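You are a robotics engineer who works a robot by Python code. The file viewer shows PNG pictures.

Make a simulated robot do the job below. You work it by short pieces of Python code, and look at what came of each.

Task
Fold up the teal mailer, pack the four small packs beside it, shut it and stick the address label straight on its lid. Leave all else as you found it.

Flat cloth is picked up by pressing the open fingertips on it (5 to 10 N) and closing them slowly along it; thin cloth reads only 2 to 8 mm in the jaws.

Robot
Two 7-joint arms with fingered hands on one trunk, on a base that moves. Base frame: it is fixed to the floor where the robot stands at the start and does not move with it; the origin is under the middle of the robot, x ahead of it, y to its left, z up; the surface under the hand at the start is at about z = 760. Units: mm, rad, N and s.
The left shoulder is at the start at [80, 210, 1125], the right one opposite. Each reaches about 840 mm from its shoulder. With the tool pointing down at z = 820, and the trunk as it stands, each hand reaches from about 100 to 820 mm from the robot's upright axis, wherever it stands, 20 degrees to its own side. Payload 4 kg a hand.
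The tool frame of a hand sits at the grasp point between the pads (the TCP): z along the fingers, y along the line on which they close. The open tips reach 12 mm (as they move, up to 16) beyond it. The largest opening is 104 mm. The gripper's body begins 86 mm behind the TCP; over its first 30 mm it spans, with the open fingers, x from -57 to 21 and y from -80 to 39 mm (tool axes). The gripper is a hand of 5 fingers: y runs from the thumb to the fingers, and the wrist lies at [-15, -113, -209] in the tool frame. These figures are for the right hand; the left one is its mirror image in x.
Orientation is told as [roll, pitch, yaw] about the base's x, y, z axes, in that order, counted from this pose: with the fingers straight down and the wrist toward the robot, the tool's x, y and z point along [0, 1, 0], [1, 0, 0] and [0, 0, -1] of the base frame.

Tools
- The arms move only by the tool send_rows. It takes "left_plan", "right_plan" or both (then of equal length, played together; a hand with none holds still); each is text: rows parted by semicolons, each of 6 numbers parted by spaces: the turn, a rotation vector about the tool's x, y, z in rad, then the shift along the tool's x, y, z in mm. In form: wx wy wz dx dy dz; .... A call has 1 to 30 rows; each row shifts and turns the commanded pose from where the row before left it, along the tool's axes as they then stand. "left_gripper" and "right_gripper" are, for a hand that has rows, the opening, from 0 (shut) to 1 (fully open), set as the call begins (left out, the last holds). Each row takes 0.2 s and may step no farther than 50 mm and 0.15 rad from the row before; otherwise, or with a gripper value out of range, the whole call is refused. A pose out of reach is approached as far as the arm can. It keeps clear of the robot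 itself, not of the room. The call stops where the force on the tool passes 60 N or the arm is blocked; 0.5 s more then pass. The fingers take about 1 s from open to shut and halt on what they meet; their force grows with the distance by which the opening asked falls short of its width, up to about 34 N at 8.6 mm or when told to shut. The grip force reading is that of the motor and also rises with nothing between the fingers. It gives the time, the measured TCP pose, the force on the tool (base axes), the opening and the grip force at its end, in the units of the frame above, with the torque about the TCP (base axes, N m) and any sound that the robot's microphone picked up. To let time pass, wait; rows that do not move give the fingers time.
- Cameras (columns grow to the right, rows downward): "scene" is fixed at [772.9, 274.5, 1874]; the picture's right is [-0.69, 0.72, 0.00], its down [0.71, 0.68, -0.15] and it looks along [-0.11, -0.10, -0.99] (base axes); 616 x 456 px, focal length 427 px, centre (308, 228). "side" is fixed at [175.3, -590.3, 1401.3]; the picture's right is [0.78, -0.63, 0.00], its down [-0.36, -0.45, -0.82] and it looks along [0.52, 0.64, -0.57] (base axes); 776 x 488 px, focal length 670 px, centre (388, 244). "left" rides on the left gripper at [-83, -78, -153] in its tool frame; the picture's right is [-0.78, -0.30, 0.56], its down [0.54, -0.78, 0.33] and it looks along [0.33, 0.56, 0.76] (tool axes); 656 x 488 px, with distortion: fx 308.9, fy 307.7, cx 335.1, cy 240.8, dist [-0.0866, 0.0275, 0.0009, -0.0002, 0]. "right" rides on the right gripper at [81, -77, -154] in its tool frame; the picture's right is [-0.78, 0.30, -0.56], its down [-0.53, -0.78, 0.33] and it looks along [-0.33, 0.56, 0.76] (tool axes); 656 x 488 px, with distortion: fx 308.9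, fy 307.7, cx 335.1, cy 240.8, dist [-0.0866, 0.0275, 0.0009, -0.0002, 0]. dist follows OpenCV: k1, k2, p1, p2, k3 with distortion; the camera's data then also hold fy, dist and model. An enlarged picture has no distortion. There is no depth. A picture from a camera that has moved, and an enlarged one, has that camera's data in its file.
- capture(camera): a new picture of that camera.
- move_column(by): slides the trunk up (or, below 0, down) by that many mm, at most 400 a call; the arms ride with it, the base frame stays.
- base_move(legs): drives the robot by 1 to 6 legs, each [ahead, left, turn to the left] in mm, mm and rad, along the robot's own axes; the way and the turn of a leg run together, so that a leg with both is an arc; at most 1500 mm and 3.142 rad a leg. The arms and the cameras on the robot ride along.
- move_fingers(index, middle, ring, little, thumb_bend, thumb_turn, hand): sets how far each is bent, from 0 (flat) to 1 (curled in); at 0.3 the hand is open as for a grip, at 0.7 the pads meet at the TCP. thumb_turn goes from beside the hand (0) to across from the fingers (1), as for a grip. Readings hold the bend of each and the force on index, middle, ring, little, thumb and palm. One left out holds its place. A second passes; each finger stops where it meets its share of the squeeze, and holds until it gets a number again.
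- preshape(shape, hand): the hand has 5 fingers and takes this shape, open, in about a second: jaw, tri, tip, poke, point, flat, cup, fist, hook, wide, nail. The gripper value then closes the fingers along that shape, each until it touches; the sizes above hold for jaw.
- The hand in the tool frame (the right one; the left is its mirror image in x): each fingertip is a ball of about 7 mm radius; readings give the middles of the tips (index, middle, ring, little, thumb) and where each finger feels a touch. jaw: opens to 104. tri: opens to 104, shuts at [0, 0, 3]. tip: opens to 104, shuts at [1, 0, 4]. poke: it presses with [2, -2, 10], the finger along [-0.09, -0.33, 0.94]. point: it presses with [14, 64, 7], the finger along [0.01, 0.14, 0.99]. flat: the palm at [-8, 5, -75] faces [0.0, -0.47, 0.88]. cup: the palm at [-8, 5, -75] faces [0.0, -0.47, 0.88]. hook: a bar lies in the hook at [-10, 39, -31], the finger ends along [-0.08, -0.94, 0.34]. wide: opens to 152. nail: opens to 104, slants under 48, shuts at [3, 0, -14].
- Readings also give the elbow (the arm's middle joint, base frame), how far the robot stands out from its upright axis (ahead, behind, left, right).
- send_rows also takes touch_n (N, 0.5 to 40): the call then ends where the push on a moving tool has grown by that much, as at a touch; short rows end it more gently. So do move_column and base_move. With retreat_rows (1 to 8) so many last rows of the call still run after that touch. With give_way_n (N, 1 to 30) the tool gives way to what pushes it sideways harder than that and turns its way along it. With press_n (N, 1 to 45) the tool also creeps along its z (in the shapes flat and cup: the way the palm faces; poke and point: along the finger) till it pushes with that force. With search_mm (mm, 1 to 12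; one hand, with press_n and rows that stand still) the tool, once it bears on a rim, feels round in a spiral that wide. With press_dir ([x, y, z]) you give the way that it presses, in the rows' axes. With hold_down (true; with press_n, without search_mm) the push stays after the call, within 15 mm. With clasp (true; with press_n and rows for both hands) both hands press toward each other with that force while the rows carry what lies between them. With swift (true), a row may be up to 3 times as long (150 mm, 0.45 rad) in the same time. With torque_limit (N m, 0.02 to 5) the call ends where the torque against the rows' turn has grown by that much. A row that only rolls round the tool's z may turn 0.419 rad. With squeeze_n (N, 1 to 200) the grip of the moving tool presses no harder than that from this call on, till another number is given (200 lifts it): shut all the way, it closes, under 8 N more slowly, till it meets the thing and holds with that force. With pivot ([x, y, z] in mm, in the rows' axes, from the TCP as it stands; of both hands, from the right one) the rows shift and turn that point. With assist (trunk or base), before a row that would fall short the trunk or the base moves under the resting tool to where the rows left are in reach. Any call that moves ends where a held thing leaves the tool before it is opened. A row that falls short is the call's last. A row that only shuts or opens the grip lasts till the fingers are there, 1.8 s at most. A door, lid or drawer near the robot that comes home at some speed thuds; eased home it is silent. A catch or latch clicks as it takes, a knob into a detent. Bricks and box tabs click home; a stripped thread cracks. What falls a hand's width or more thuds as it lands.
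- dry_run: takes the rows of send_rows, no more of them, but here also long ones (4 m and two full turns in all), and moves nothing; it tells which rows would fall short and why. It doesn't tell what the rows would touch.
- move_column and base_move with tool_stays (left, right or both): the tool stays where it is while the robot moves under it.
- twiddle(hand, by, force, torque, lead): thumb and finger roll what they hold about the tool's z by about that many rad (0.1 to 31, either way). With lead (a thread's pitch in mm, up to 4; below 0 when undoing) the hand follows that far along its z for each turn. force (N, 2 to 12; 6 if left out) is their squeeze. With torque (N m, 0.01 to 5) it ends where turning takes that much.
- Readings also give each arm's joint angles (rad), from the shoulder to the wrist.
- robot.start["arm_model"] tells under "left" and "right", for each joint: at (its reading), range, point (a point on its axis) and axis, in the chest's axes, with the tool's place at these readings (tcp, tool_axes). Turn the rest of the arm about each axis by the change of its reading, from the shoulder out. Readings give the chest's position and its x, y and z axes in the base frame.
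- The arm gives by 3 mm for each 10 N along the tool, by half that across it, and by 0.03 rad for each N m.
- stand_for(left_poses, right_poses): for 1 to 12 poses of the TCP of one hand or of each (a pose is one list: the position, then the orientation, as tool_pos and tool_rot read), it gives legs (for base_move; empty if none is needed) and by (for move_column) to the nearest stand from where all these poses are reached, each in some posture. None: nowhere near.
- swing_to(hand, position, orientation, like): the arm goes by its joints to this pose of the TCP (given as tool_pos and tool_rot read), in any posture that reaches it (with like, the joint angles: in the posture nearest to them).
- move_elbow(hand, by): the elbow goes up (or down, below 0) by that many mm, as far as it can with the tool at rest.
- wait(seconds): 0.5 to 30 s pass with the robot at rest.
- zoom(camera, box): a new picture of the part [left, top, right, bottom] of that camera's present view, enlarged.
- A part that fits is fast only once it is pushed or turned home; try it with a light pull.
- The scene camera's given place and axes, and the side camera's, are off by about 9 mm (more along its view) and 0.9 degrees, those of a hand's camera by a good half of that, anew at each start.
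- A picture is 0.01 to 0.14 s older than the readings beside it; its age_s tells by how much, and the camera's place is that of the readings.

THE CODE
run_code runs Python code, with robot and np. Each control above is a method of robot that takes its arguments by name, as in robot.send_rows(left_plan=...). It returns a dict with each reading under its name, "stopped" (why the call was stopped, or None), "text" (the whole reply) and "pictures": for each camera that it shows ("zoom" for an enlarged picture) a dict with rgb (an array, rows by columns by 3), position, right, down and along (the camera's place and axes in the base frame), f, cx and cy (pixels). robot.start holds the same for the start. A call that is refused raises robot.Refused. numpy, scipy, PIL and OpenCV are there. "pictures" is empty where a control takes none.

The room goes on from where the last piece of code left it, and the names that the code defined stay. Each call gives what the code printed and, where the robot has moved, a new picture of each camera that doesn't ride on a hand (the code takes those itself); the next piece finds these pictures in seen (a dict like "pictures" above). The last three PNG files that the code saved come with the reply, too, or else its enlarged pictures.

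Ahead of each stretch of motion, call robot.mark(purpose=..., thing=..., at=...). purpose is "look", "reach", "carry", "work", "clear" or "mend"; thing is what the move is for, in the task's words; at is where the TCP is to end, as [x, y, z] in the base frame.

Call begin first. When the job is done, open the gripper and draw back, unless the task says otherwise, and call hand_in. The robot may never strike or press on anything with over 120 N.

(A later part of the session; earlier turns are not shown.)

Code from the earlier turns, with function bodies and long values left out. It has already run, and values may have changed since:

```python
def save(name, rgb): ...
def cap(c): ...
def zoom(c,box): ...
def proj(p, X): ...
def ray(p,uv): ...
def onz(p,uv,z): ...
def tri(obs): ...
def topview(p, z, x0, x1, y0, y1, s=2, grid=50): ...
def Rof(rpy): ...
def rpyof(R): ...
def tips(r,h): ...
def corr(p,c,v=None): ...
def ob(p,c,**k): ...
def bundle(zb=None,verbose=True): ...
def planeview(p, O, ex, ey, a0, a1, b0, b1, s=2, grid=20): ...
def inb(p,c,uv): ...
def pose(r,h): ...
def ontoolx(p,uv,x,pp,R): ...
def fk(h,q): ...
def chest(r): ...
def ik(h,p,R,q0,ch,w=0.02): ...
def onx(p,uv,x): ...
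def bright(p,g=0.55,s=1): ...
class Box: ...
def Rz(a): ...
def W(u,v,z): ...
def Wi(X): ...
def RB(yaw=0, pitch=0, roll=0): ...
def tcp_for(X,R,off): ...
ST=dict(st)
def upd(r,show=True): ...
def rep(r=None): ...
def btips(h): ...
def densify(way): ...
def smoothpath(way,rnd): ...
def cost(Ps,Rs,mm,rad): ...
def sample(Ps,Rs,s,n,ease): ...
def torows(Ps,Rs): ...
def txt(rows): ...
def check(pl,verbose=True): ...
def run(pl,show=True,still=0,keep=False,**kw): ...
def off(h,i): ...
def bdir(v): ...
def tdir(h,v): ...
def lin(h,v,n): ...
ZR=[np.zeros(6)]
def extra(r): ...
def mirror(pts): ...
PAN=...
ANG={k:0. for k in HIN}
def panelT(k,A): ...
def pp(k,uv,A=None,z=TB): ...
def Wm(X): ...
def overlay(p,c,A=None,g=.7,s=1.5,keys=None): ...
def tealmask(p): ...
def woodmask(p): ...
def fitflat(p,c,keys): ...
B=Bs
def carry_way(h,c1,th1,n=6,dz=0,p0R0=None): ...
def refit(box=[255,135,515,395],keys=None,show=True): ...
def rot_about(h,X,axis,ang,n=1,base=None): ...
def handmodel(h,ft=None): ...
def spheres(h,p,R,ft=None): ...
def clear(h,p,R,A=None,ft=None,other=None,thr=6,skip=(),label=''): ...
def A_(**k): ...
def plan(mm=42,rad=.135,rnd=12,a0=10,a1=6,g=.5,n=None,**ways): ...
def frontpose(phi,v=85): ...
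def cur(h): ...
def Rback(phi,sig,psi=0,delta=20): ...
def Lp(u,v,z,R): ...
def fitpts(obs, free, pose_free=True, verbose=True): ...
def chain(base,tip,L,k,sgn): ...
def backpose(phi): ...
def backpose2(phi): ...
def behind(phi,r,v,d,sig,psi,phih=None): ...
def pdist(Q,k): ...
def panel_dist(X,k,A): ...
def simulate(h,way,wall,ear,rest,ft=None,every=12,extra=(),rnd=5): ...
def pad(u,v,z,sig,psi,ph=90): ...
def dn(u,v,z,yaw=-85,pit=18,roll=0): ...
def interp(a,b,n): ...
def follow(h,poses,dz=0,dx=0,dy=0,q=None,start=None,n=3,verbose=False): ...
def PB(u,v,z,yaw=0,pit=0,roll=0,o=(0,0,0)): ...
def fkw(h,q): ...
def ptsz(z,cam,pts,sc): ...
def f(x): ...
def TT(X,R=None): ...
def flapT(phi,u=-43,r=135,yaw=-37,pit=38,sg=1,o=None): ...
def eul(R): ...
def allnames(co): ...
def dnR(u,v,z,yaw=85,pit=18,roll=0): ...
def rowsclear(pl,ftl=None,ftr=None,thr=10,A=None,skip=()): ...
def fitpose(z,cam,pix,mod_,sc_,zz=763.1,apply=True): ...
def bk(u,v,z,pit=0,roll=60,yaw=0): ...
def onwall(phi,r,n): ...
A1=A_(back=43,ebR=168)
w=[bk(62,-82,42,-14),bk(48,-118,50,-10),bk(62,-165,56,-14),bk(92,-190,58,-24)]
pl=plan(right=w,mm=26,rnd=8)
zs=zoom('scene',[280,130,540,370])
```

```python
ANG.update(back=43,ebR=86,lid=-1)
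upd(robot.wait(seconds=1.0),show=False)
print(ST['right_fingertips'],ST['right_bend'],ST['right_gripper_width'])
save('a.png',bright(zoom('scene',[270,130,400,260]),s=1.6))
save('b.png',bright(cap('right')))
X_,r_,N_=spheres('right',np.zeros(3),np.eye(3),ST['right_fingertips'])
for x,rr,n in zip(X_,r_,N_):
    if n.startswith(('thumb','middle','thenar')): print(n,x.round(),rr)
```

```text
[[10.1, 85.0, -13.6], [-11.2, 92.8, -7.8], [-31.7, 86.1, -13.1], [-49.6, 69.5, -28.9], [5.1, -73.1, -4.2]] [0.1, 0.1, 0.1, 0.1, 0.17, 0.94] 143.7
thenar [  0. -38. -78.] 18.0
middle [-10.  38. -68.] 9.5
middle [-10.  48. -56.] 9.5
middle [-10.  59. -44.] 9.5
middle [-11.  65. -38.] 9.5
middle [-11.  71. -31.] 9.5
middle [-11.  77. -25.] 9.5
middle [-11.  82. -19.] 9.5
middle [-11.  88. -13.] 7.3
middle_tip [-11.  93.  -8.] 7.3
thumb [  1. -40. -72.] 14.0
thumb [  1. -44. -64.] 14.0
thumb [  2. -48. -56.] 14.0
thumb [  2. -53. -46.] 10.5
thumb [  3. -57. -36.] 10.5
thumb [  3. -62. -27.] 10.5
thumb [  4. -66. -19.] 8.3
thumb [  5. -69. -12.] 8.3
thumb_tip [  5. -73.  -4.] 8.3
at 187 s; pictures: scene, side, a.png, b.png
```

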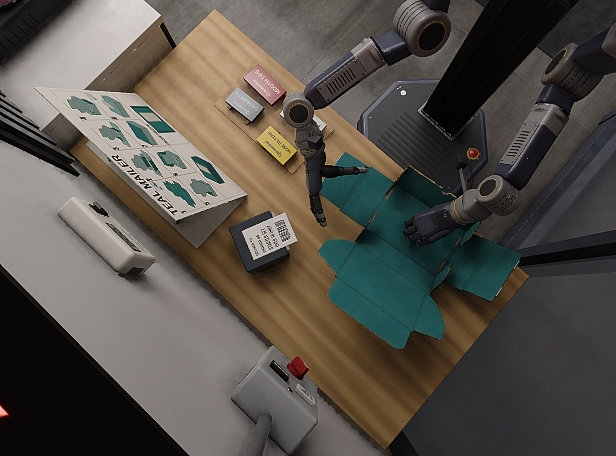

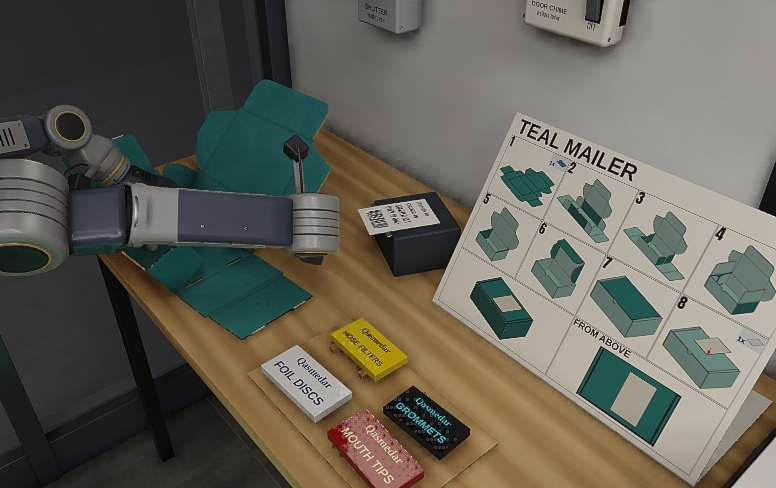

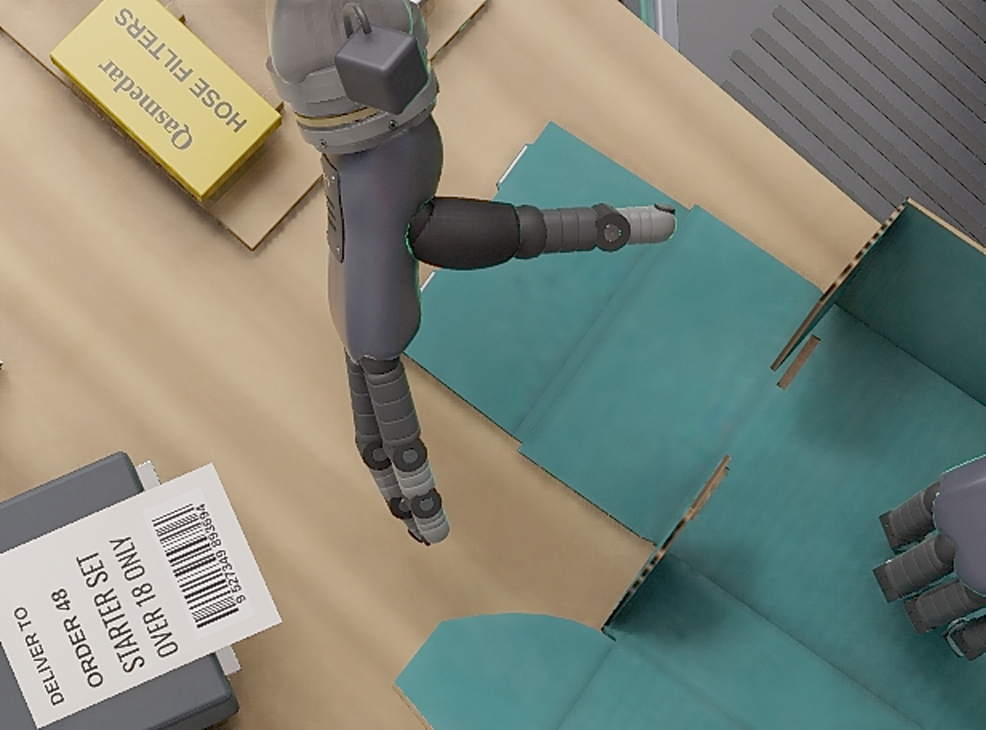

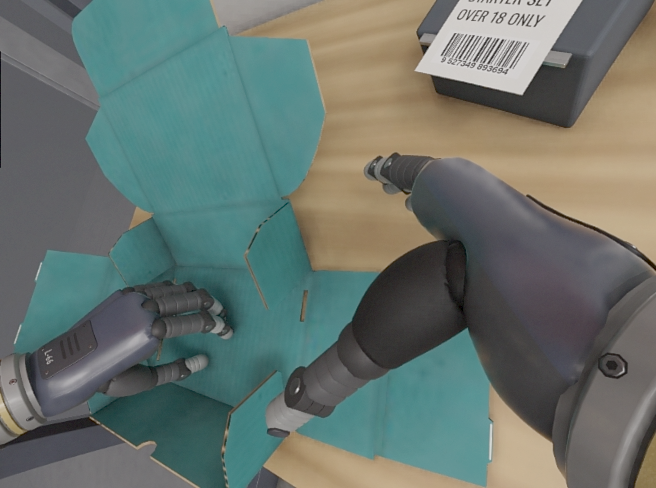

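```python
def com(A):
    tot=0;M=np.zeros(3)
    for k,poly in PAN.items():
        P2=np.array(poly,float); x,y=P2[:,0],P2[:,1]; cr=x*np.roll(y,-1)-np.roll(x,-1)*y; a=cr.sum()/2
        c=np.array([((x+np.roll(x,-1))*cr).sum(),((y+np.roll(y,-1))*cr).sum()])/(6*a)
        M+=abs(a)*pp(k,[c],A,z=1.35)[0]; tot+=abs(a)
    return M/tot,tot
for b_ in (43,48,65,90): print(b_,com(A_(back=b_)))
print(PAN['oL'],PAN['sL'],PAN['front'],PAN['back'])
def setB(x,y,th):
    B.c=np.array([x,y,760.45]); B.th=np.radians(th)
B0=(B.c[0],B.c[1],np.degrees(B.th))
ftW=[[6,65,0],[-11,66,1],[-29,66,-3],[-44,61,-20],[0,-65,0]]
Aup=A_(front=90,back=90,lid=0)
for cand in ((471,312,20),(465,315,25),(480,310,15)):
    setB(*cand)
    Tp=PB(-38,-107,81.5,0,-17,74,ftW[4])
    print(cand,np.array([Wi(Tp[0]+Tp[1]@np.array(t_)) for t_ in ftW]).round())
    clear('right',*Tp,A=Aup,ft=ftW,thr=12,label='T')
    print(' R',follow('right',[PB(120,-170,40,0,-40,70,ftW[1]),PB(115,-100,32,0,-45,74,ftW[1]),Tp])[0])
    ftJ5=[[-6,33,4],[11,33,4],[28,34,0],[43,33,-14],[0,-33,3]]
    Ls=[PB(-97,40,44,0,25),PB(-73,40,50,0,0),PB(-110,150,130,-20,10),PB(-10,232,102,-40,12,0,ftJ5[0]),PB(0,124,128,-80,20,0,ftJ5[1]),PB(0,55,86,-88,25,0,ftJ5[1]),PB(0,109,35,-88,0)]
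    print(' L',follow('left',Ls)[0])
setB(*B0)
```

```text
43 (array([61.38, -2.88, 52.72]), np.float64(181198.4))
48 (array([57.77, -2.88, 56.13]), np.float64(181198.4))
65 (array([43.58, -2.88, 65.13]), np.float64(181198.4))
90 (array([19.46, -2.88, 69.99]), np.float64(181198.4))
[(-73, 112.5), (-73, 188), (73, 188), (73, 112.5)] [(-68.5, 188), (-68.5, 194.5), (68.5, 194.5), (68.5, 188)] [(-71.5, -110), (-146.3, -110), (-146.3, -11), (-138, -7), (-135, 0), (-138, 7), (-146.3, 11), (-146.3, 110), (-71.5, 110)] [(71.5, -110), (146, -110), (146, 110), (71.5, 110)]
(471, 312, 20) [[  88. -105.   49.]
 [  84. -109.   33.]
 [  79. -118.   17.]
 [  72. -138.    9.]
 [ -38. -107.   81.]]
T hands 110 (thumb_tip-index) {'ringf_tip/base': 10, 'index/back': 5, 'index_tip/back': 8, 'middle/back': 6, 'middle_tip/back': 4, 'ringf/back': 8, 'ringf_tip/back': 2, 'thumb/efR': 1, 'thumb_tip/efR': 1, 'index/ebR': 5, 'index_tip/ebR': 8, 'middle/ebR': 6, 'middle_tip/ebR': 4, 'ringf/ebR': 8, 'ringf_tip/ebR': 2, 'ringf/oR': 10, 'ringf_tip/oR': 9, 'little/oR': 2, 'little_tip/oR': -1, 'ringf/table': 12, 'ringf_tip/table': 10, 'little/table': 4, 'little_tip/table': 2}
 R [(18, 45, 4, np.float64(0.0)), (15, 38, 4, np.float64(0.0)), (0, 37, 4, np.float64(0.36))]
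 L [(0, 371, 2, np.float64(0.35)), (0, 300, 2, np.float64(0.14)), (0, 430, 2, np.float64(0.39)), (0, 610, 6, np.float64(0.51)), (0, 618, 6, np.float64(0.18)), (0, 600, 6, np.float64(0.32)), (0, 560, 6, np.float64(0.49))]
(465, 315, 25) [[  88. -105.   49.]
 [  84. -109.   33.]
 [  79. -118.   17.]
 [  72. -138.    9.]
 [ -38. -107.   82.]]
T hands 103 (index_tip-middle) {'ringf_tip/base': 10, 'index/back': 5, 'index_tip/back': 8, 'middle/back': 6, 'middle_tip/back': 4, 'ringf/back': 8, 'ringf_tip/back': 2, 'thumb/efR': 1, 'thumb_tip/efR': 1, 'index/ebR': 5, 'index_tip/ebR': 8, 'middle/ebR': 6, 'middle_tip/ebR': 4, 'ringf/ebR': 8, 'ringf_tip/ebR': 2, 'ringf/oR': 10, 'ringf_tip/oR': 9, 'little/oR': 2, 'little_tip/oR': -1, 'ringf/table': 12, 'ringf_tip/table': 10, 'little/table': 4, 'little_tip/table': 2}
 R [(35, 43, 4, np.float64(0.0)), (32, 54, 4, np.float64(0.0)), (12, 36, 4, np.float64(0.11))]
 L [(0, 364, 2, np.float64(0.29)), (0, 286, 2, np.float64(0.06)), (0, 406, 2, np.float64(0.27)), (0, 590, 6, np.float64(0.59)), (0, 603, 6, np.float64(0.2)), (0, 590, 6, np.float64(0.34)), (0, 554, 6, np.float64(0.5))]
(480, 310, 15) [[  88. -105.   49.]
 [  84. -109.   33.]
 [  79. -118.   17.]
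 [  72. -138.    9.]
 [ -38. -107.   82.]]
T hands 112 (thumb_tip-index) {'ringf_tip/base': 10, 'index/back': 5, 'index_tip/back': 8, 'middle/back': 6, 'middle_tip/back': 4, 'ringf/back': 8, 'ringf_tip/back': 2, 'thumb/efR': 1, 'thumb_tip/efR': 1, 'index/ebR': 5, 'index_tip/ebR': 8, 'middle/ebR': 6, 'middle_tip/ebR': 4, 'ringf/ebR': 8, 'ringf_tip/ebR': 2, 'ringf/oR': 10, 'ringf_tip/oR': 9, 'little/oR': 2, 'little_tip/oR': -1, 'ringf/table': 12, 'ringf_tip/table': 10, 'little/table': 4, 'little_tip/table': 2}
 R [(2, 47, 4, np.float64(0.0)), (1, 24, 4, np.float64(0.06)), (0, 46, 4, np.float64(0.51))]
 L [(0, 378, 2, np.float64(0.42)), (0, 315, 2, np.float64(0.24)), (0, 454, 4, np.float64(0.46)), (0, 630, 6, np.float64(0.48)), (0, 633, 6, np.float64(0.19)), (0, 608, 6, np.float64(0.33)), (0, 564, 6, np.float64(0.5))]
at 187 s; pictures: none, as the robot has not moved
```

```python
upd(robot.preshape(shape='wide',hand='right'),show=False)
print(ST['right_fingertips'],ST['right_bend'],ST['right_gripper_width'])
ftW=[[6,65,-1],[-11,66,0],[-29,66,-4],[-44,61,-21],[0,-66,-1]]
oI=np.array(ftW[0],float)
def bw(phi,r=62,n=-9.5,v=-96,pit=None,roll=62,yaw=3):
    u,z=onwall(phi,r,n); return PB(u,v,z,yaw,-(90-phi)*0.62-12 if pit is None else pit,roll,oI)
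wR=[bw(43,62,-22,-165),bw(43,62,-17,-125),bw(43,62,-15,-97),bw(52,61),bw(62,60,roll=66)]
for (p,R),a in zip(wR,(43,43,43,52,62)):
    clear('right',p,R,A=A_(back=a),ft=ftW,thr=9,other=cur('left'),label='%d'%a)
pl=plan(right=wR,mm=20,rnd=5); check(pl)
```

```text
[[6.6, 82.1, -14.3], [-10.6, 83.1, -12.6], [-26.8, 83.4, -17.4], [-45.1, 76.2, -35.5], [-0.1, -82.7, -15.4]] [0.14, 0.16, 0.13, 0.01, 0.0, 1.0] 151.5
43 hands 137 (thumb_tip-index) {'middle_tip/table': 8, 'ringf/table': 0, 'ringf_tip/table': -3, 'little/table': 0, 'little_tip/table': -3}
43 hands 99 (thumb_tip-index) {'ringf/table': 3, 'ringf_tip/table': 1, 'little/table': 4, 'little_tip/table': 0}
43 hands 74 (thumb_tip-index) {'index/back': 0, 'index_tip/back': 6, 'middle/back': 8, 'index/lid': 3, 'index/ebR': 0, 'middle/ebR': 8, 'index/dR': -6, 'ringf/table': 5, 'ringf_tip/table': 2, 'little/table': 5, 'little_tip/table': 2}
52 hands 71 (thumb_tip-palm) {'index/back': -5, 'index_tip/back': 1, 'middle/back': 2, 'middle_tip/back': 3, 'ringf/back': 8, 'ringf_tip/back': 5, 'index/lid': -1, 'index_tip/lid': 8, 'index/ebR': -5, 'index_tip/ebR': 8, 'middle/ebR': 2, 'middle_tip/ebR': 5, 'ringf/ebR': 8, 'ringf_tip/ebR': 5, 'index/dR': -6}
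62 hands 69 (thumb_tip-palm) {'index/back': -4, 'index_tip/back': 1, 'middle/back': 2, 'middle_tip/back': 2, 'ringf/back': 6, 'ringf_tip/back': 3, 'index/lid': 1, 'index_tip/lid': 9, 'index/ebR': -4, 'index_tip/ebR': 8, 'middle/ebR': 2, 'middle_tip/ebR': 4, 'ringf/ebR': 6, 'ringf_tip/ebR': 3, 'index/dR': -3}
right 11 rows; max err 0.0 0.0 elbow ymax 75.0 wrist ymax 66.0 elbow zmin 1059.0 q end [-0.66  0.62  1.07  0.73  0.46 -1.15 -0.03]
every row is in reach
right fingertips at the last pose, as now bent (base frame): [[611.0, 263.0, 808.0], [605.0, 256.0, 794.0], [601.0, 245.0, 782.0], [595.0, 219.0, 778.0], [468.0, 232.0, 884.0]]
at 188 s; pictures: scene, side
```

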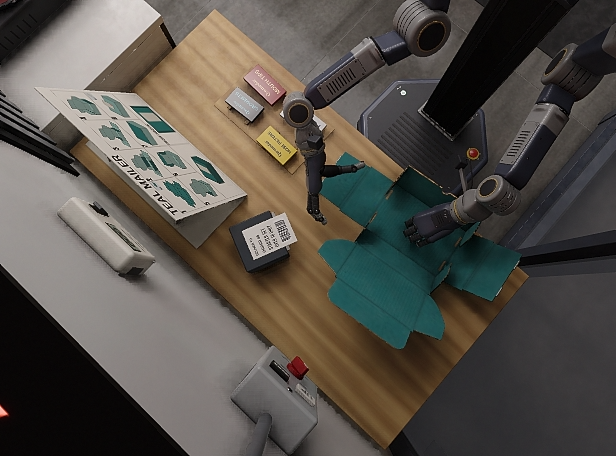

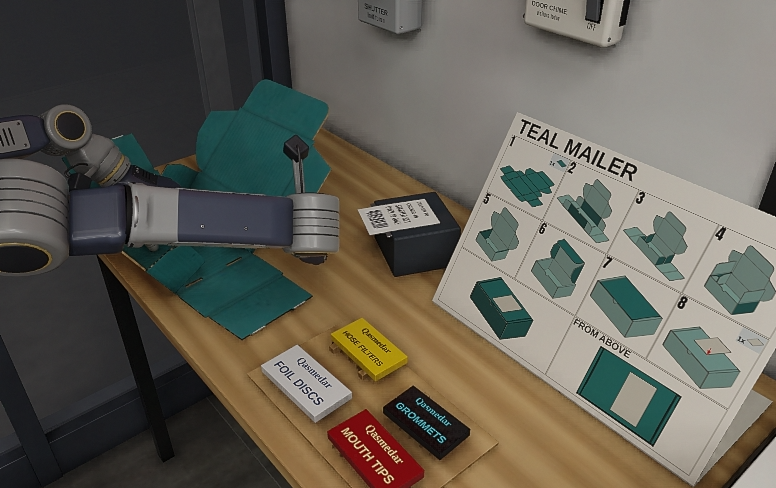

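```python
wR=[bw(43,72,-22,-168,-44,64),bw(43,70,-18,-128,-50,68),bw(44,68,-15,-99,-50,70),bw(53,63,-12,-96,-42,70),bw(62,60,-12,-96,-34,71)]
for (p,R),a in zip(wR,(43,43,44,53,62)):
    clear('right',p,R,A=A_(back=a),ft=ftW,thr=9,other=cur('left'),label='%d'%a)
pl=plan(right=wR,mm=20,rnd=5); check(pl)
rowsclear(pl,ftr=ftW,thr=6)
```

```text
43 hands 145 (thumb_tip-index) {'ringf/table': 7, 'ringf_tip/table': 5, 'little/table': 7, 'little_tip/table': 4}
43 hands 114 (thumb_tip-palm) {'ringf/table': 9, 'ringf_tip/table': 8, 'little_tip/table': 7}
44 hands 87 (thumb_tip-palm) {'index/back': 2, 'index_tip/back': 6, 'middle/back': 7, 'middle_tip/back': 6, 'ringf_tip/back': 7, 'index/lid': 4, 'index_tip/lid': 8, 'index/ebR': 2, 'middle/ebR': 7, 'middle_tip/ebR': 7, 'ringf_tip/ebR': 7, 'index/dR': -4, 'index_tip/dR': 9, 'little_tip/table': 8}
53 hands 74 (thumb_tip-palm) {'index/back': -1, 'index_tip/back': 3, 'middle/back': 3, 'middle_tip/back': 3, 'ringf/back': 5, 'ringf_tip/back': 2, 'index/lid': 2, 'index_tip/lid': 8, 'index/ebR': -1, 'middle/ebR': 3, 'middle_tip/ebR': 6, 'ringf/ebR': 5, 'ringf_tip/ebR': 2, 'index/dR': -3}
62 hands 69 (thumb_tip-palm) {'index/back': -1, 'index_tip/back': 3, 'middle/back': 3, 'middle_tip/back': 3, 'ringf/back': 4, 'ringf_tip/back': 2, 'index/lid': 4, 'index/ebR': -1, 'middle/ebR': 3, 'middle_tip/ebR': 6, 'ringf/ebR': 4, 'ringf_tip/ebR': 2, 'index/dR': 0}
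right 11 rows; max err 0.1 0.0 elbow ymax 73.0 wrist ymax 57.0 elbow zmin 1059.0 q end [-0.61  0.64  1.08  0.67  0.46 -1.17  0.04]
every row is in reach
right fingertips at the last pose, as now bent (base frame): [[612.0, 263.0, 805.0], [605.0, 257.0, 790.0], [599.0, 247.0, 778.0], [591.0, 222.0, 774.0], [475.0, 233.0, 893.0]]
0 r [  51. -189.   88.] hands 152 (thumb_tip-index) {}
1 r [  56. -186.   86.] hands 150 (thumb_tip-index) {}
2 r [  68. -181.   82.] hands 147 (thumb_tip-index) {}
3 r [  83. -175.   77.] hands 145 (thumb_tip-index) {}
4 r [  89. -159.   77.] hands 134 (thumb_tip-index) {'ringf_tip/table': 6, 'little_tip/table': 5}
5 r [  89. -140.   81.] hands 119 (thumb_tip-index) {}
6 r [  87. -120.   83.] hands 103 (thumb_tip-palm) {'index/dR': 4}
7 r [  81. -102.   84.] hands 84 (thumb_tip-palm) {'index/back': -2, 'index_tip/back': 3, 'middle/back': 4, 'middle_tip/back': 3, 'ringf_tip/back': 4, 'index/lid': 1, 'index_tip/lid': 5, 'index/ebR': -2, 'middle/ebR': 4, 'middle_tip/ebR': 5, 'ringf_tip/ebR': 4, 'index/dR': -5}
8 r [  67. -100.   83.] hands 74 (thumb_tip-palm) {'index/back': -9, 'index_tip/back': -8, 'middle/back': -5, 'middle_tip/back': -5, 'ringf/back': 1, 'ringf_tip/back': -3, 'index/lid': -3, 'index_tip/lid': 2, 'index/ebR': -9, 'index_tip/ebR': 5, 'middle/ebR': -5, 'middle_tip/ebR': 1, 'ringf/ebR': 1, 'ringf_tip/ebR': -3, 'index/dR': -2, 'index_tip/dR': 5}
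9 r [  60. -100.   82.] hands 71 (thumb_tip-palm) {'index/back': -4, 'index_tip/back': -5, 'middle/back': -8, 'middle_tip/back': -9, 'ringf/back': -1, 'ringf_tip/back': -5, 'index/lid': 0, 'index_tip/lid': 4, 'index/ebR': -8, 'index_tip/ebR': 6, 'middle/ebR': -7, 'middle_tip/ebR': 0, 'ringf/ebR': -1, 'ringf_tip/ebR': -5, 'index/dR': 1}
10 r [  56. -100.   81.] hands 70 (thumb_tip-palm) {'index/back': -1, 'index_tip/back': -2, 'middle/back': -7, 'middle_tip/back': -7, 'ringf/back': -1, 'ringf_tip/back': -7, 'index/lid': 3, 'index/ebR': -8, 'index_tip/ebR': 6, 'middle/ebR': -8, 'middle_tip/ebR': 0, 'ringf/ebR': -1, 'ringf_tip/ebR': -7, 'index/dR': 4}
11 r [  53. -100.   80.] hands 69 (thumb_tip-palm) {'index/back': 1, 'index_tip/back': 0, 'middle/back': -6, 'middle_tip/back': -5, 'ringf/back': -1, 'ringf_tip/back': -7, 'index/lid': 5, 'index/ebR': -8, 'index_tip/ebR': 6, 'middle/ebR': -8, 'middle_tip/ebR': 1, 'ringf/ebR': -1, 'ringf_tip/ebR': -7}
at 188 s; pictures: scene, side
```

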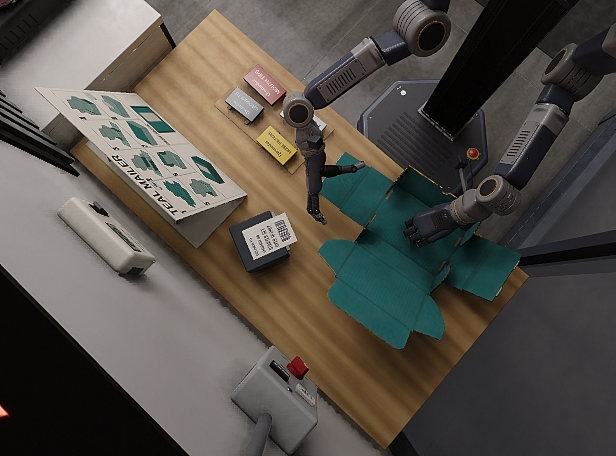

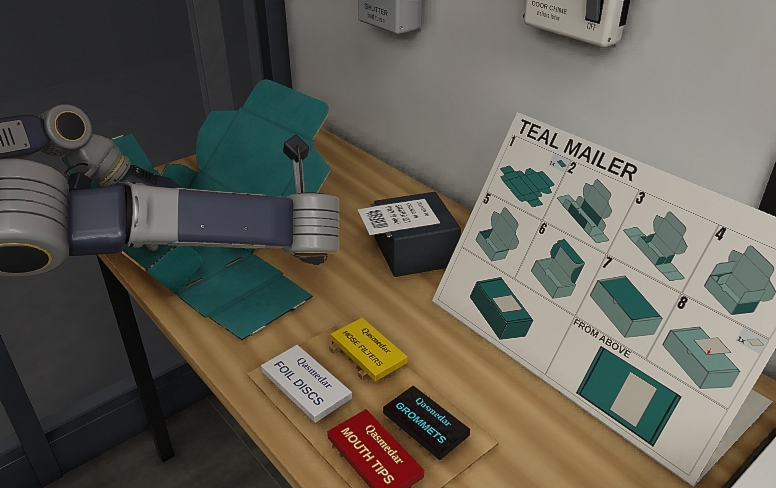

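```python
robot.mark(purpose='reach',thing='back wall of the teal mailer',at=list(wR[-1][0].round()))
run(plan(right=wR,mm=17,rnd=5),right_gripper=0.77)
print(ST['right_fingertips']); print(btips('right'))
A1=A_(back=62)
save('a.png',overlay(zoom('scene',[280,130,540,370]),'scene',A=A1,s=1.6))
save('b.png',overlay(cap('right'),'right',A=A1,s=1.4))
```

```text
t 191.2 stopped: None
  * left_still pressing with 12
  * left_touch [[-10.2, 24.7, 12.3], None, None, None, [-4.3, -27.1, 11.3]]
  * right joints allow a turn about the tool's z of [1.047, -0.698]
  left tcp [455.2 349.  775.5] box [-15.9   0.5  15. ] rpy [  0.1  -0.1 -25.4] F(box) [-1.   0.  12.1] w 29.3 ff [2.9, 0.1, 0.0, 0.0, 9.0, 0.1] 
      q [ 0.87 -0.13 -0.65  1.49  0.4  -0.91 -0.85] elbow [64.7, 349.3, 1016.9]
  right tcp [538.1 260.7 841.4] box [ 53.8 -98.6  80.9] rpy [71.2 34.  11.1] F(box) [-0.5  0.6 -0.5] w 116.5 ff [0.2, 0.1, 0.1, 0.0, 0.0, 0.1] 
      q [-0.65  0.66  1.16  0.7   0.41 -1.19  0.03] elbow [240.5, 84.3, 1073.9]
[[5.5, 65.4, -0.4], [-10.9, 66.1, 1.4], [-27.1, 66.1, -3.4], [-42.9, 62.5, -23.2], [-0.1, -66.3, -2.0]]
[[ 110.8  -94.2   48.8]
 [ 102.6  -98.2   35. ]
 [  95.4 -108.4   23.6]
 [  88.9 -132.6   18.5]
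 [  -0.7 -103.4  118.5]]
at 191 s; pictures: scene, side, a.png, b.png
```

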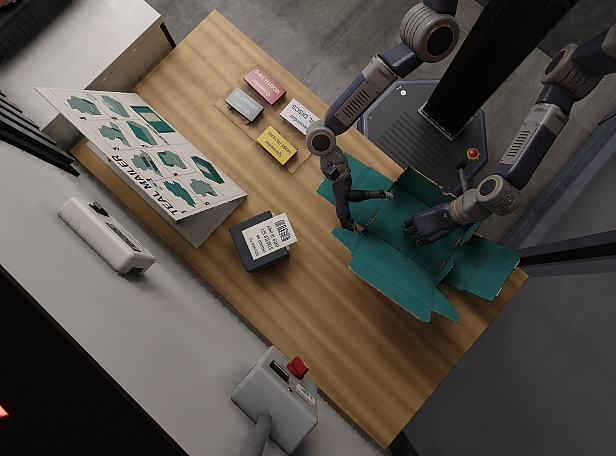

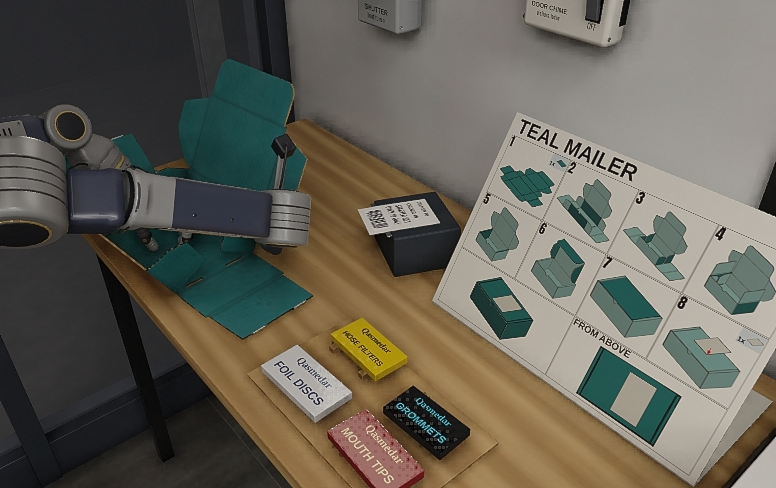

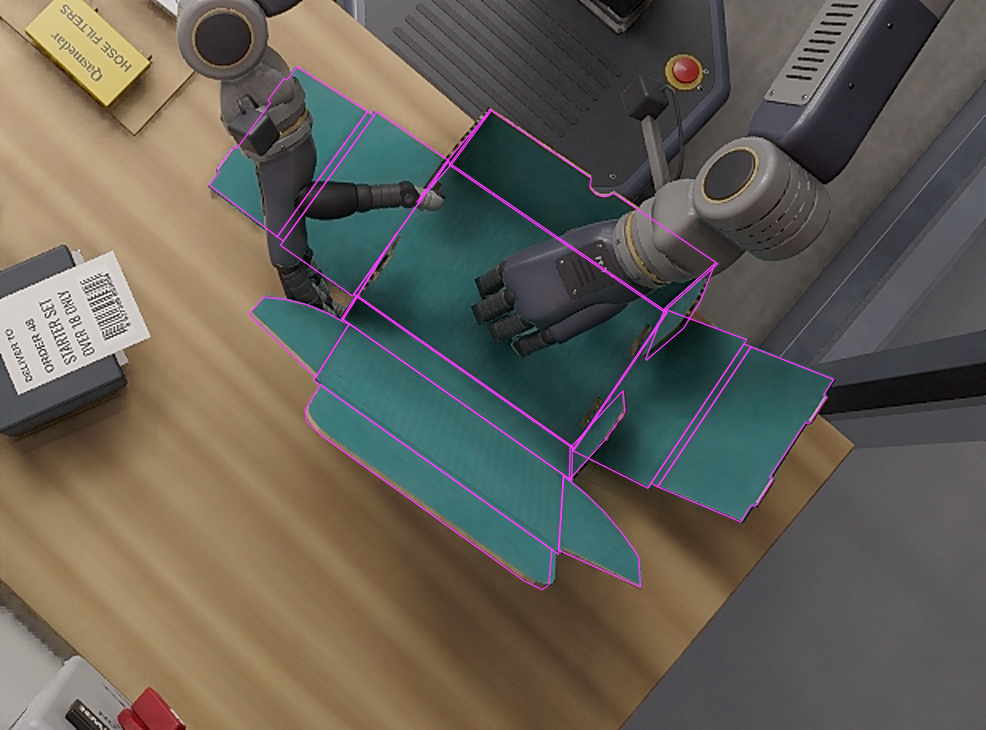

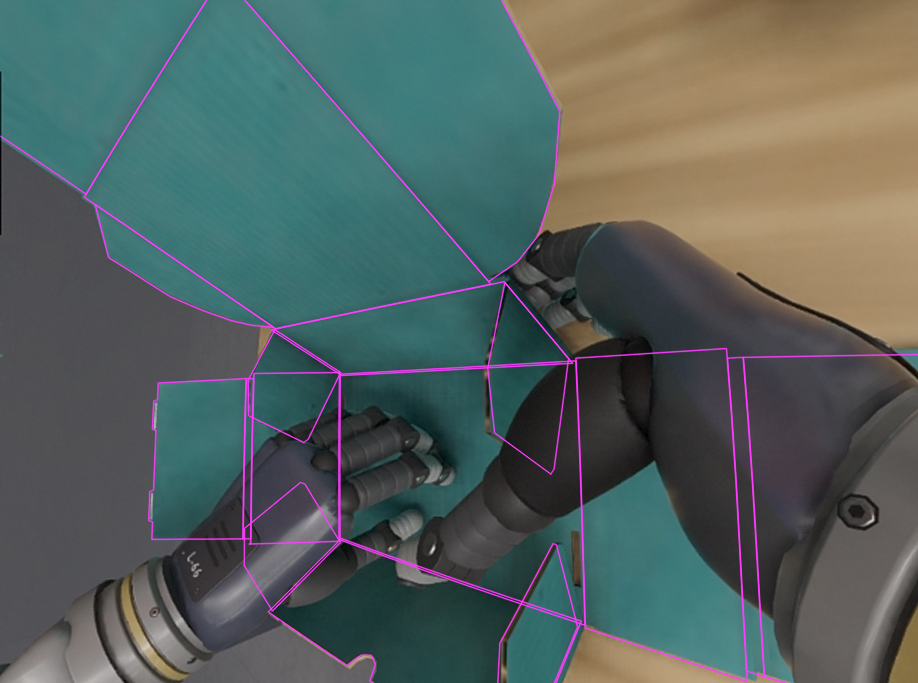

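```python
ANG['back']=62
def fw(phi,r,v=42,pit=None,yaw=0,n=0):
    a=np.radians(phi); return PB(-71.5-r*np.cos(a)+n*np.sin(a),v,1.35+r*np.sin(a)+n*np.cos(a),yaw,(90-phi)*0.85 if pit is None else pit)
ftJ4=[[-6,28,4],[11,28,3],[28,29,0],[43,29,-12],[0,-28,2.5]]
wL=[PB(-16,1,45,-33,0),PB(-40,20,100,-22,8),PB(-100,38,112,-5,22),fw(60,92),fw(60,52)]
pl=plan(left=wL,mm=26,rnd=10); check(pl); rowsclear(pl,ftl=ftJ4,thr=12)
```

```text
left 11 rows; max err 0.0 0.0 elbow ymax 368.0 wrist ymax 413.0 elbow zmin 1018.0 q end [ 0.07 -0.65 -0.07  1.67  1.04  0.15 -1.01]
every row is in reach
left fingertips at the last pose, as now bent (base frame): [[390.0, 374.0, 811.0], [387.0, 390.0, 811.0], [384.0, 407.0, 815.0], [378.0, 422.0, 826.0], [348.0, 375.0, 792.0]]
0 l [-16.   0.  11.] hands 69 (palm-thumb_tip) {'index/base': 3, 'index_tip/base': -2, 'middle/base': 4, 'middle_tip/base': -1, 'ringf/base': 7, 'ringf_tip/base': 2, 'thumb/base': 6, 'thumb_tip/base': -2, 'index/table': 6, 'index_tip/table': 0, 'middle/table': 6, 'middle_tip/table': 1, 'ringf/table': 10, 'ringf_tip/table': 4, 'thumb/table': 8, 'thumb_tip/table': 0}
1 l [-16.   1.  27.] hands 65 (index-thumb_tip) {}
2 l [-19.   4.  52.] hands 63 (index-thumb_tip) {}
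3 l [-29.  11.  74.] hands 70 (index-thumb_tip) {}
4 l [-40.  19.  97.] hands 83 (index-thumb_tip) {}
5 l [-60.  26. 104.] hands 98 (index-thumb_tip) {}
6 l [-81.  32. 108.] hands 115 (index-thumb_tip) {}
7 l [-102.   38.  107.] hands 133 (index-thumb_tip) {}
8 l [-113.   41.   84.] hands 143 (index-thumb_tip) {}
9 l [-108.   42.   64.] hands 142 (index-thumb_tip) {}
10 l [-101.   42.   53.] hands 139 (index-thumb_tip) {}
11 l [-98.  42.  46.] hands 138 (index-thumb_tip) {}
at 191 s; pictures: scene, side
```

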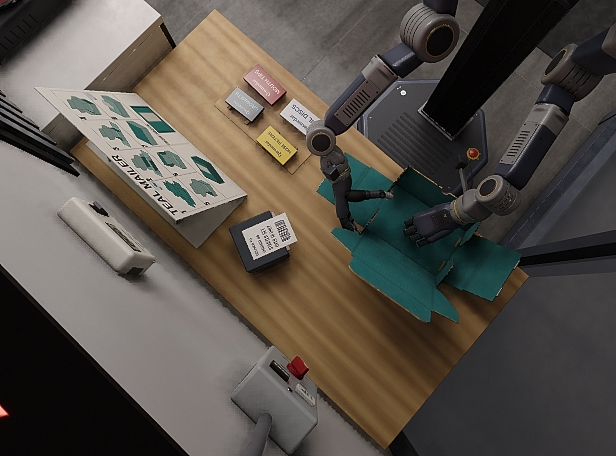

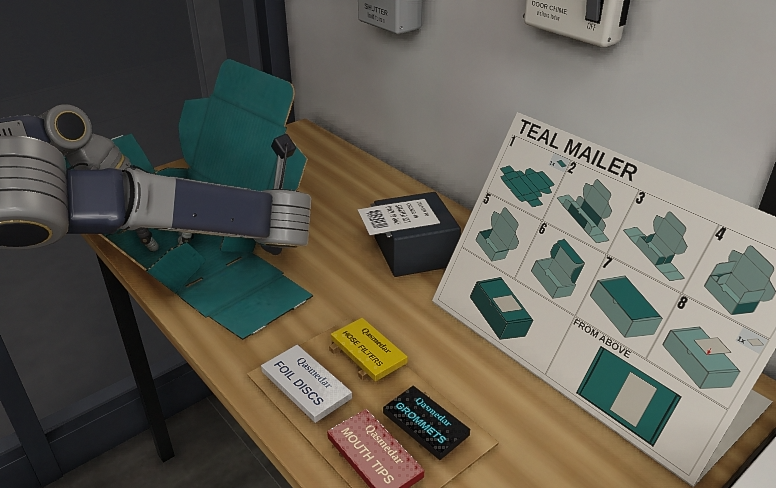

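```python
wL=[PB(-16,1,45,-33,0),PB(-40,20,100,-24,4),PB(-100,38,108,-8,12),fw(60,92,pit=14),fw(60,52,pit=14)]
pl=plan(left=wL,mm=28,rnd=10); check(pl)
robot.mark(purpose='reach',thing='front wall of the teal mailer',at=list(wL[-1][0].round()))
run(pl,left_gripper=0.42)
zs=zoom('scene',[280,130,540,370])
save('a.png',overlay(zs,'scene',s=1.6))
save('b.png',overlay(cap('right'),'right',s=1.4))
```

```text
left 11 rows; max err 0.0 0.0 elbow ymax 349.0 wrist ymax 414.0 elbow zmin 1018.0 q end [ 0.78 -0.68 -0.29  1.78  0.58 -0.36 -0.96]
every row is in reach
left fingertips at the last pose, as now bent (base frame): [[391.0, 374.0, 806.0], [388.0, 390.0, 806.0], [385.0, 407.0, 810.0], [382.0, 423.0, 822.0], [346.0, 374.0, 796.0]]
t 195.1 stopped: None
  * left joints allow a turn about the tool's z of [2.618, 0.0]
  left tcp [366.6 376.6 804. ] box [-99.7  40.3  43.5] rpy [  0.1 -13.5   8. ] F(box) [-0.9  0.   0. ] w 44.0 ff [0.0, 0.0, 0.1, 0.1, 0.0, 0.0] 
      q [ 0.45 -0.64 -0.2   1.78  0.14 -0.28 -0.32] elbow [-68.8, 302.4, 1084.0]
  right tcp [538.5 260.4 841.4] box [ 54.2 -98.9  80.9] rpy [71.  34.  11.1] F(box) [ 0.   0.3 -0.5] w 116.6 ff [0.0, 0.0, 0.0, 0.1, 0.0, 0.0] 
      q [-0.65  0.66  1.16  0.7   0.41 -1.19  0.03] elbow [240.5, 84.3, 1073.9]
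at 195 s; pictures: scene, side, a.png, b.png
```

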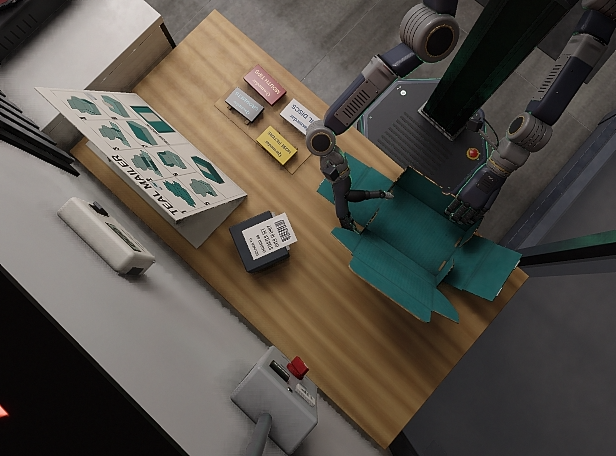

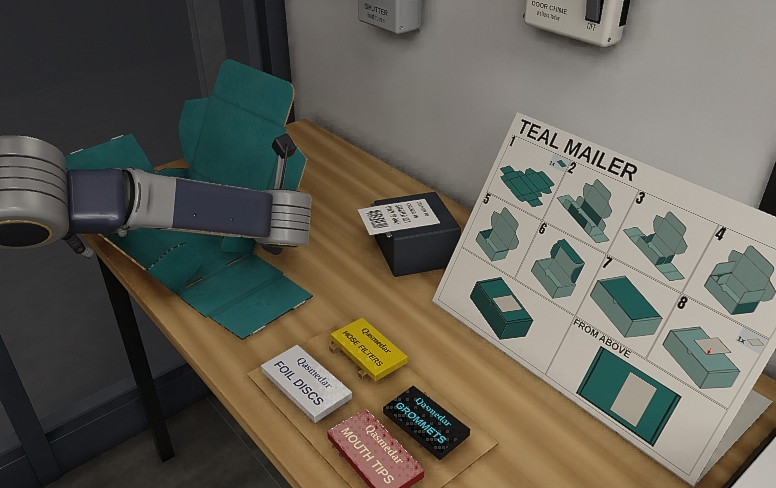

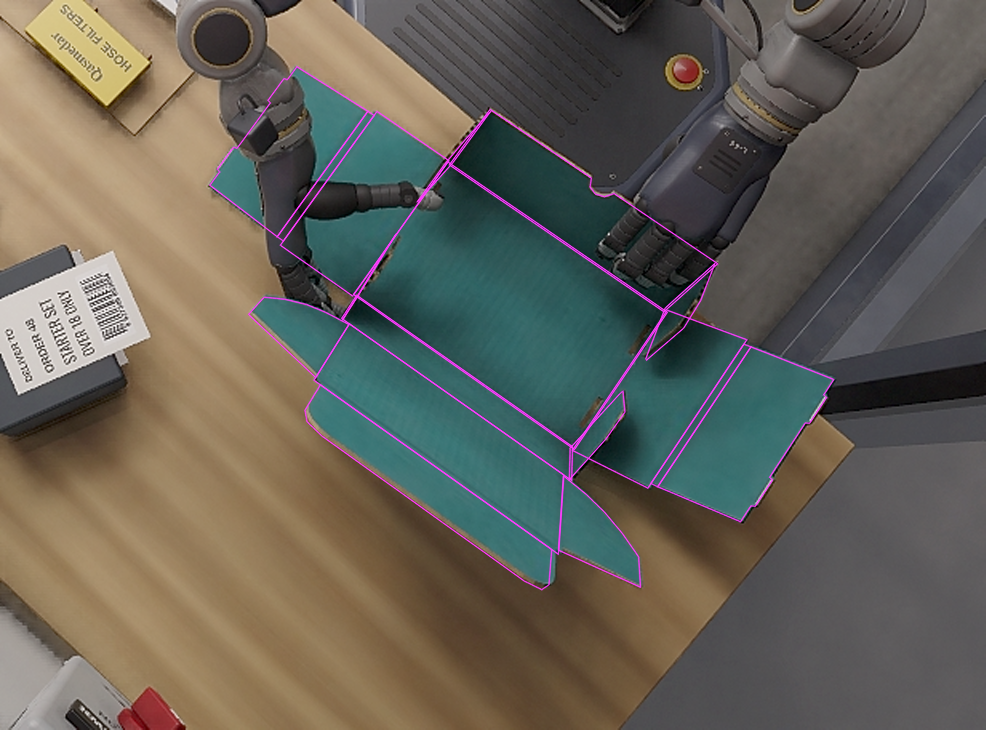

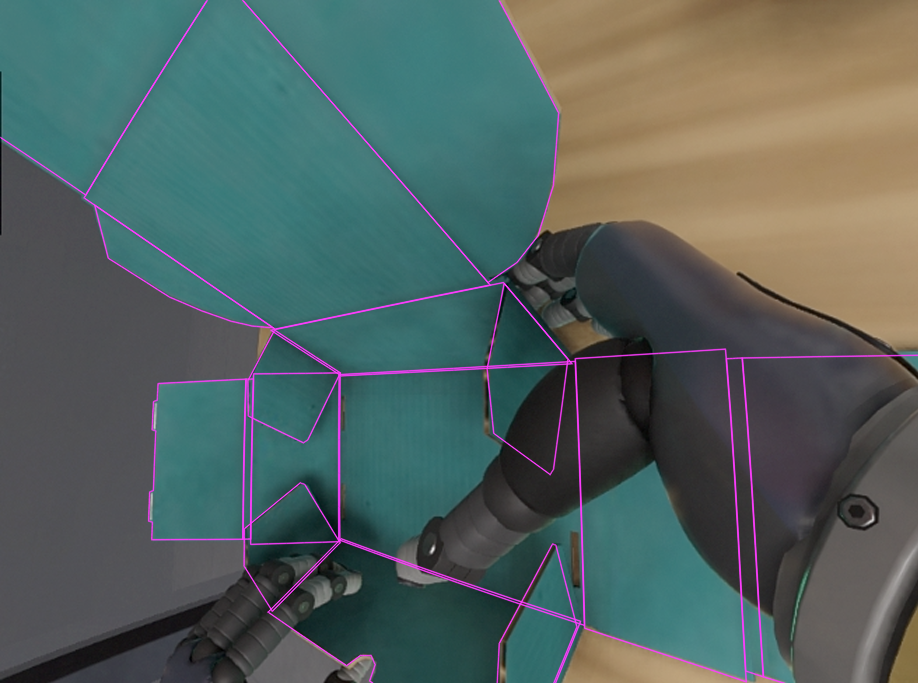

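```python
B0=(B.c[0],B.c[1],np.degrees(B.th)); B1=(478,311,16)
ftW=[[5.5,61,1],[-11,61.5,2.5],[-27,61.5,-2],[-43,58.5,-21],[0,-61.7,0]]; oI=np.array(ftW[0],float)
wl=[];wr=[]
for t in (0.25,0.5,0.75,1.0):
    setB(*(np.array(B0)*(1-t)+np.array(B1)*t))
    wl.append(fw(60+30*t,51,41,pit=14*(1-t)))
    wr.append(bw(62+28*t,60,-11.5,-95,-34+15.5*t,71+2*t))
print(np.array([Wi(wr[-1][0]+wr[-1][1]@np.array(t_)) for t_ in ftW]).round())
clear('right',*wr[-1],A=Aup,ft=ftW,thr=14,label='T',other=wl[-1])
setB(*B0)
pl=plan(left=wl,right=wr,mm=10,rad=0.06); check(pl)
```

```text
[[  83.  -95.   61.]
 [  79.  -99.   46.]
 [  75. -108.   33.]
 [  70. -131.   24.]
 [ -35. -104.   96.]]
T hands 117 (thumb_tip-index) {'index/back': 1, 'index_tip/back': 3, 'middle/back': -1, 'middle_tip/back': -2, 'ringf/back': -3, 'ringf_tip/back': -6, 'little_tip/back': 12, 'index/lid': 5, 'index_tip/lid': 10, 'index/ebR': 1, 'index_tip/ebR': 10, 'middle/ebR': -1, 'middle_tip/ebR': 5, 'ringf/ebR': -3, 'ringf_tip/ebR': -5, 'little_tip/ebR': 12, 'index/dR': 2, 'index_tip/dR': 13}
left 7 rows; max err 0.0 0.0 elbow ymax 300.0 wrist ymax 369.0 elbow zmin 1080.0 q end [ 1.06 -0.63 -0.76  1.78 -0.42 -0.67 -0.01]
right 7 rows; max err 0.0 0.0 elbow ymax 80.0 wrist ymax 49.0 elbow zmin 1066.0 q end [-0.47  0.63  1.15  0.58  0.55 -1.28 -0.41]
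every row is in reach
left fingertips at the last pose, as now bent (base frame): [[428.0, 334.0, 810.0], [423.0, 350.0, 810.0], [420.0, 365.0, 814.0], [416.0, 381.0, 826.0], [370.0, 323.0, 810.0]]
right fingertips at the last pose, as now bent (base frame): [[587.0, 241.0, 822.0], [584.0, 237.0, 806.0], [583.0, 228.0, 792.0], [585.0, 203.0, 784.0], [469.0, 198.0, 858.0]]
at 195 s; pictures: scene, side
```

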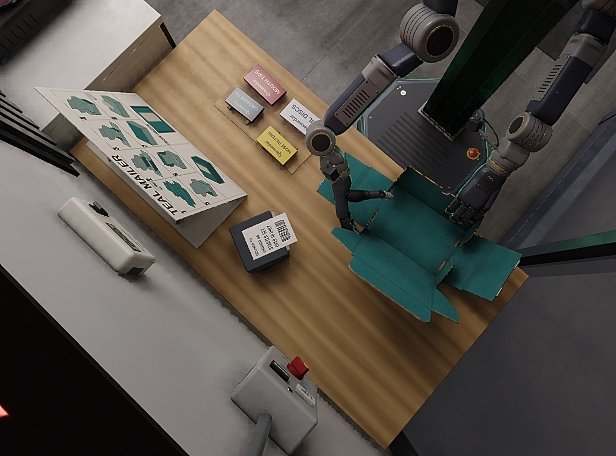

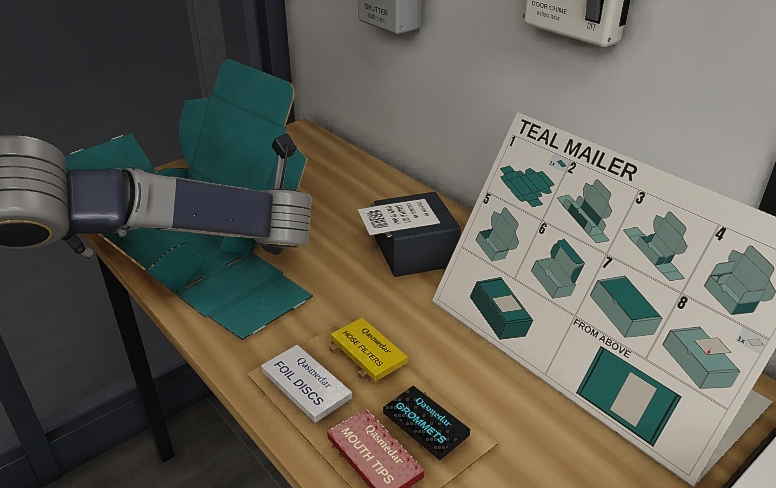

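```python
wl=[];wr=[]
for t in (0.25,0.5,0.75,1.0):
    setB(*(np.array(B0)*(1-t)+np.array(B1)*t))
    wl.append(fw(60+30*t,50.5,41,pit=14*(1-t)))
    wr.append(bw(62+28*t,60,-12-3.5*t,-94,-34+17.5*t,71+2*t))
setB(*B0)
robot.mark(purpose='work',thing='stand the front and back walls of the teal mailer upright',at=list(wl[-1][0].round()))
upd(robot.send_rows(left_plan=ZR,left_gripper=0.0,squeeze_n=20))
pl=plan(left=wl,right=wr,mm=9,rad=0.05)
run(pl,right_gripper=0.71)
setB(*B1); ANG.update(front=90,back=90)
zs=zoom('scene',[280,120,540,340])
save('a.png',overlay(zs,'scene',s=1.8))
save('b.png',overlay(cap('right'),'right',s=1.4))
save('c.png',overlay(cap('left'),'left',s=1.4))
```

```text
Traceback (most recent call last):
  File "code125", line 8, in <module>
    upd(robot.send_rows(left_plan=ZR,left_gripper=0.0,squeeze_n=20))
        ~~~~~~~~~~~~~~~^^^^^^^^^^^^^^^^^^^^^^^^^^^^^^^^^^^^^^^^^^^^
Refused: plan must be text of numbers, spaces and semicolons
at 195 s; pictures: none, as the robot has not moved
```

```python
Z0='0 0 0 0 0 0'
def zr(n): return '; '.join([Z0]*n)
upd(robot.send_rows(left_plan=Z0,left_gripper=0.0,squeeze_n=20))
pl=plan(left=wl,right=wr,mm=9,rad=0.05)
run(pl,right_gripper=0.71)
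setB(*B1); ANG.update(front=90,back=90)
zs=zoom('scene',[280,120,540,340])
save('a.png',overlay(zs,'scene',s=1.8))
save('b.png',overlay(cap('right'),'right',s=1.4))
save('c.png',overlay(cap('left'),'left',s=1.4))
```

```text
t 197.2 stopped: None
  * left_mean force [0.1, 0.18, 0.35]
  * left_touch [[-6.0, -0.9, 4.7], [11.2, -1.6, 5.0], [27.2, -2.4, 1.6], None, [0.3, -5.1, 1.9]]
  * right_mean force [-0.12, -0.2, -0.03]
  * left joints allow a turn about the tool's z of [2.618, 0.0]
  left tcp [367.7 378.4 805.6] box [-98.3  41.9  45.1] rpy [  0.2 -13.7   7.9] F(box) [ 1.1 -0.9  1.9] w 0.0 ff [7.3, 2.4, 2.9, 0.1, 10.5, 0.1] 
      q [ 0.45 -0.64 -0.2   1.78  0.14 -0.28 -0.32] elbow [-65.9, 301.5, 1084.3]
  right tcp [538.5 260.3 841.4] box [ 54.1 -99.   80.9] rpy [71.  34.  11.1] F(box) [ 0.2 -0.   0.1] w 116.6 ff [0.0, 0.1, 0.1, 0.1, 0.0, 0.0] 
      q [-0.64  0.66  1.16  0.7   0.41 -1.19  0.03] elbow [240.5, 84.3, 1073.9]
t 199.9 stopped: None
  * left_touch [[-2.6, -1.3, 4.4], [11.1, -1.7, 4.3], [27.1, -3.0, -0.5], [42.6, -3.9, -11.8], [1.2, -4.3, 1.6]]
  * right_touch [None, [-13.5, 56.8, 3.3], [-26.5, 60.1, 4.0], None, None]
  * left joints allow a turn about the tool's z of [4.363, 0.0]
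  * right joints allow a turn about the tool's z of [1.396, -0.349]
  left tcp [396.4 330.3 811.4] box [-76.7  -9.7  50.9] rpy [ 0.1  0.  15.8] F(box) [-1.4  0.8 -0.7] w 0.0 ff [9.1, 4.1, 2.8, 1.0, 18.8, 0.0] 
      q [ 0.57 -0.44 -0.6   1.78 -0.49 -0.8   0.41] elbow [-17.4, 312.1, 1049.8]
  right tcp [530.  220.7 834.7] box [  40.2 -137.    74.2] rpy [73.1 16.6 19.1] F(box) [ 1.8 -0.1 -0.3] w 108.1 ff [0.1, 1.0, 1.2, 0.1, 0.0, 0.0] 
      q [-0.46  0.63  1.16  0.56  0.56 -1.28 -0.46] elbow [256.7, 57.6, 1068.6]
at 200 s; pictures: scene, side, a.png, b.png, c.png
```

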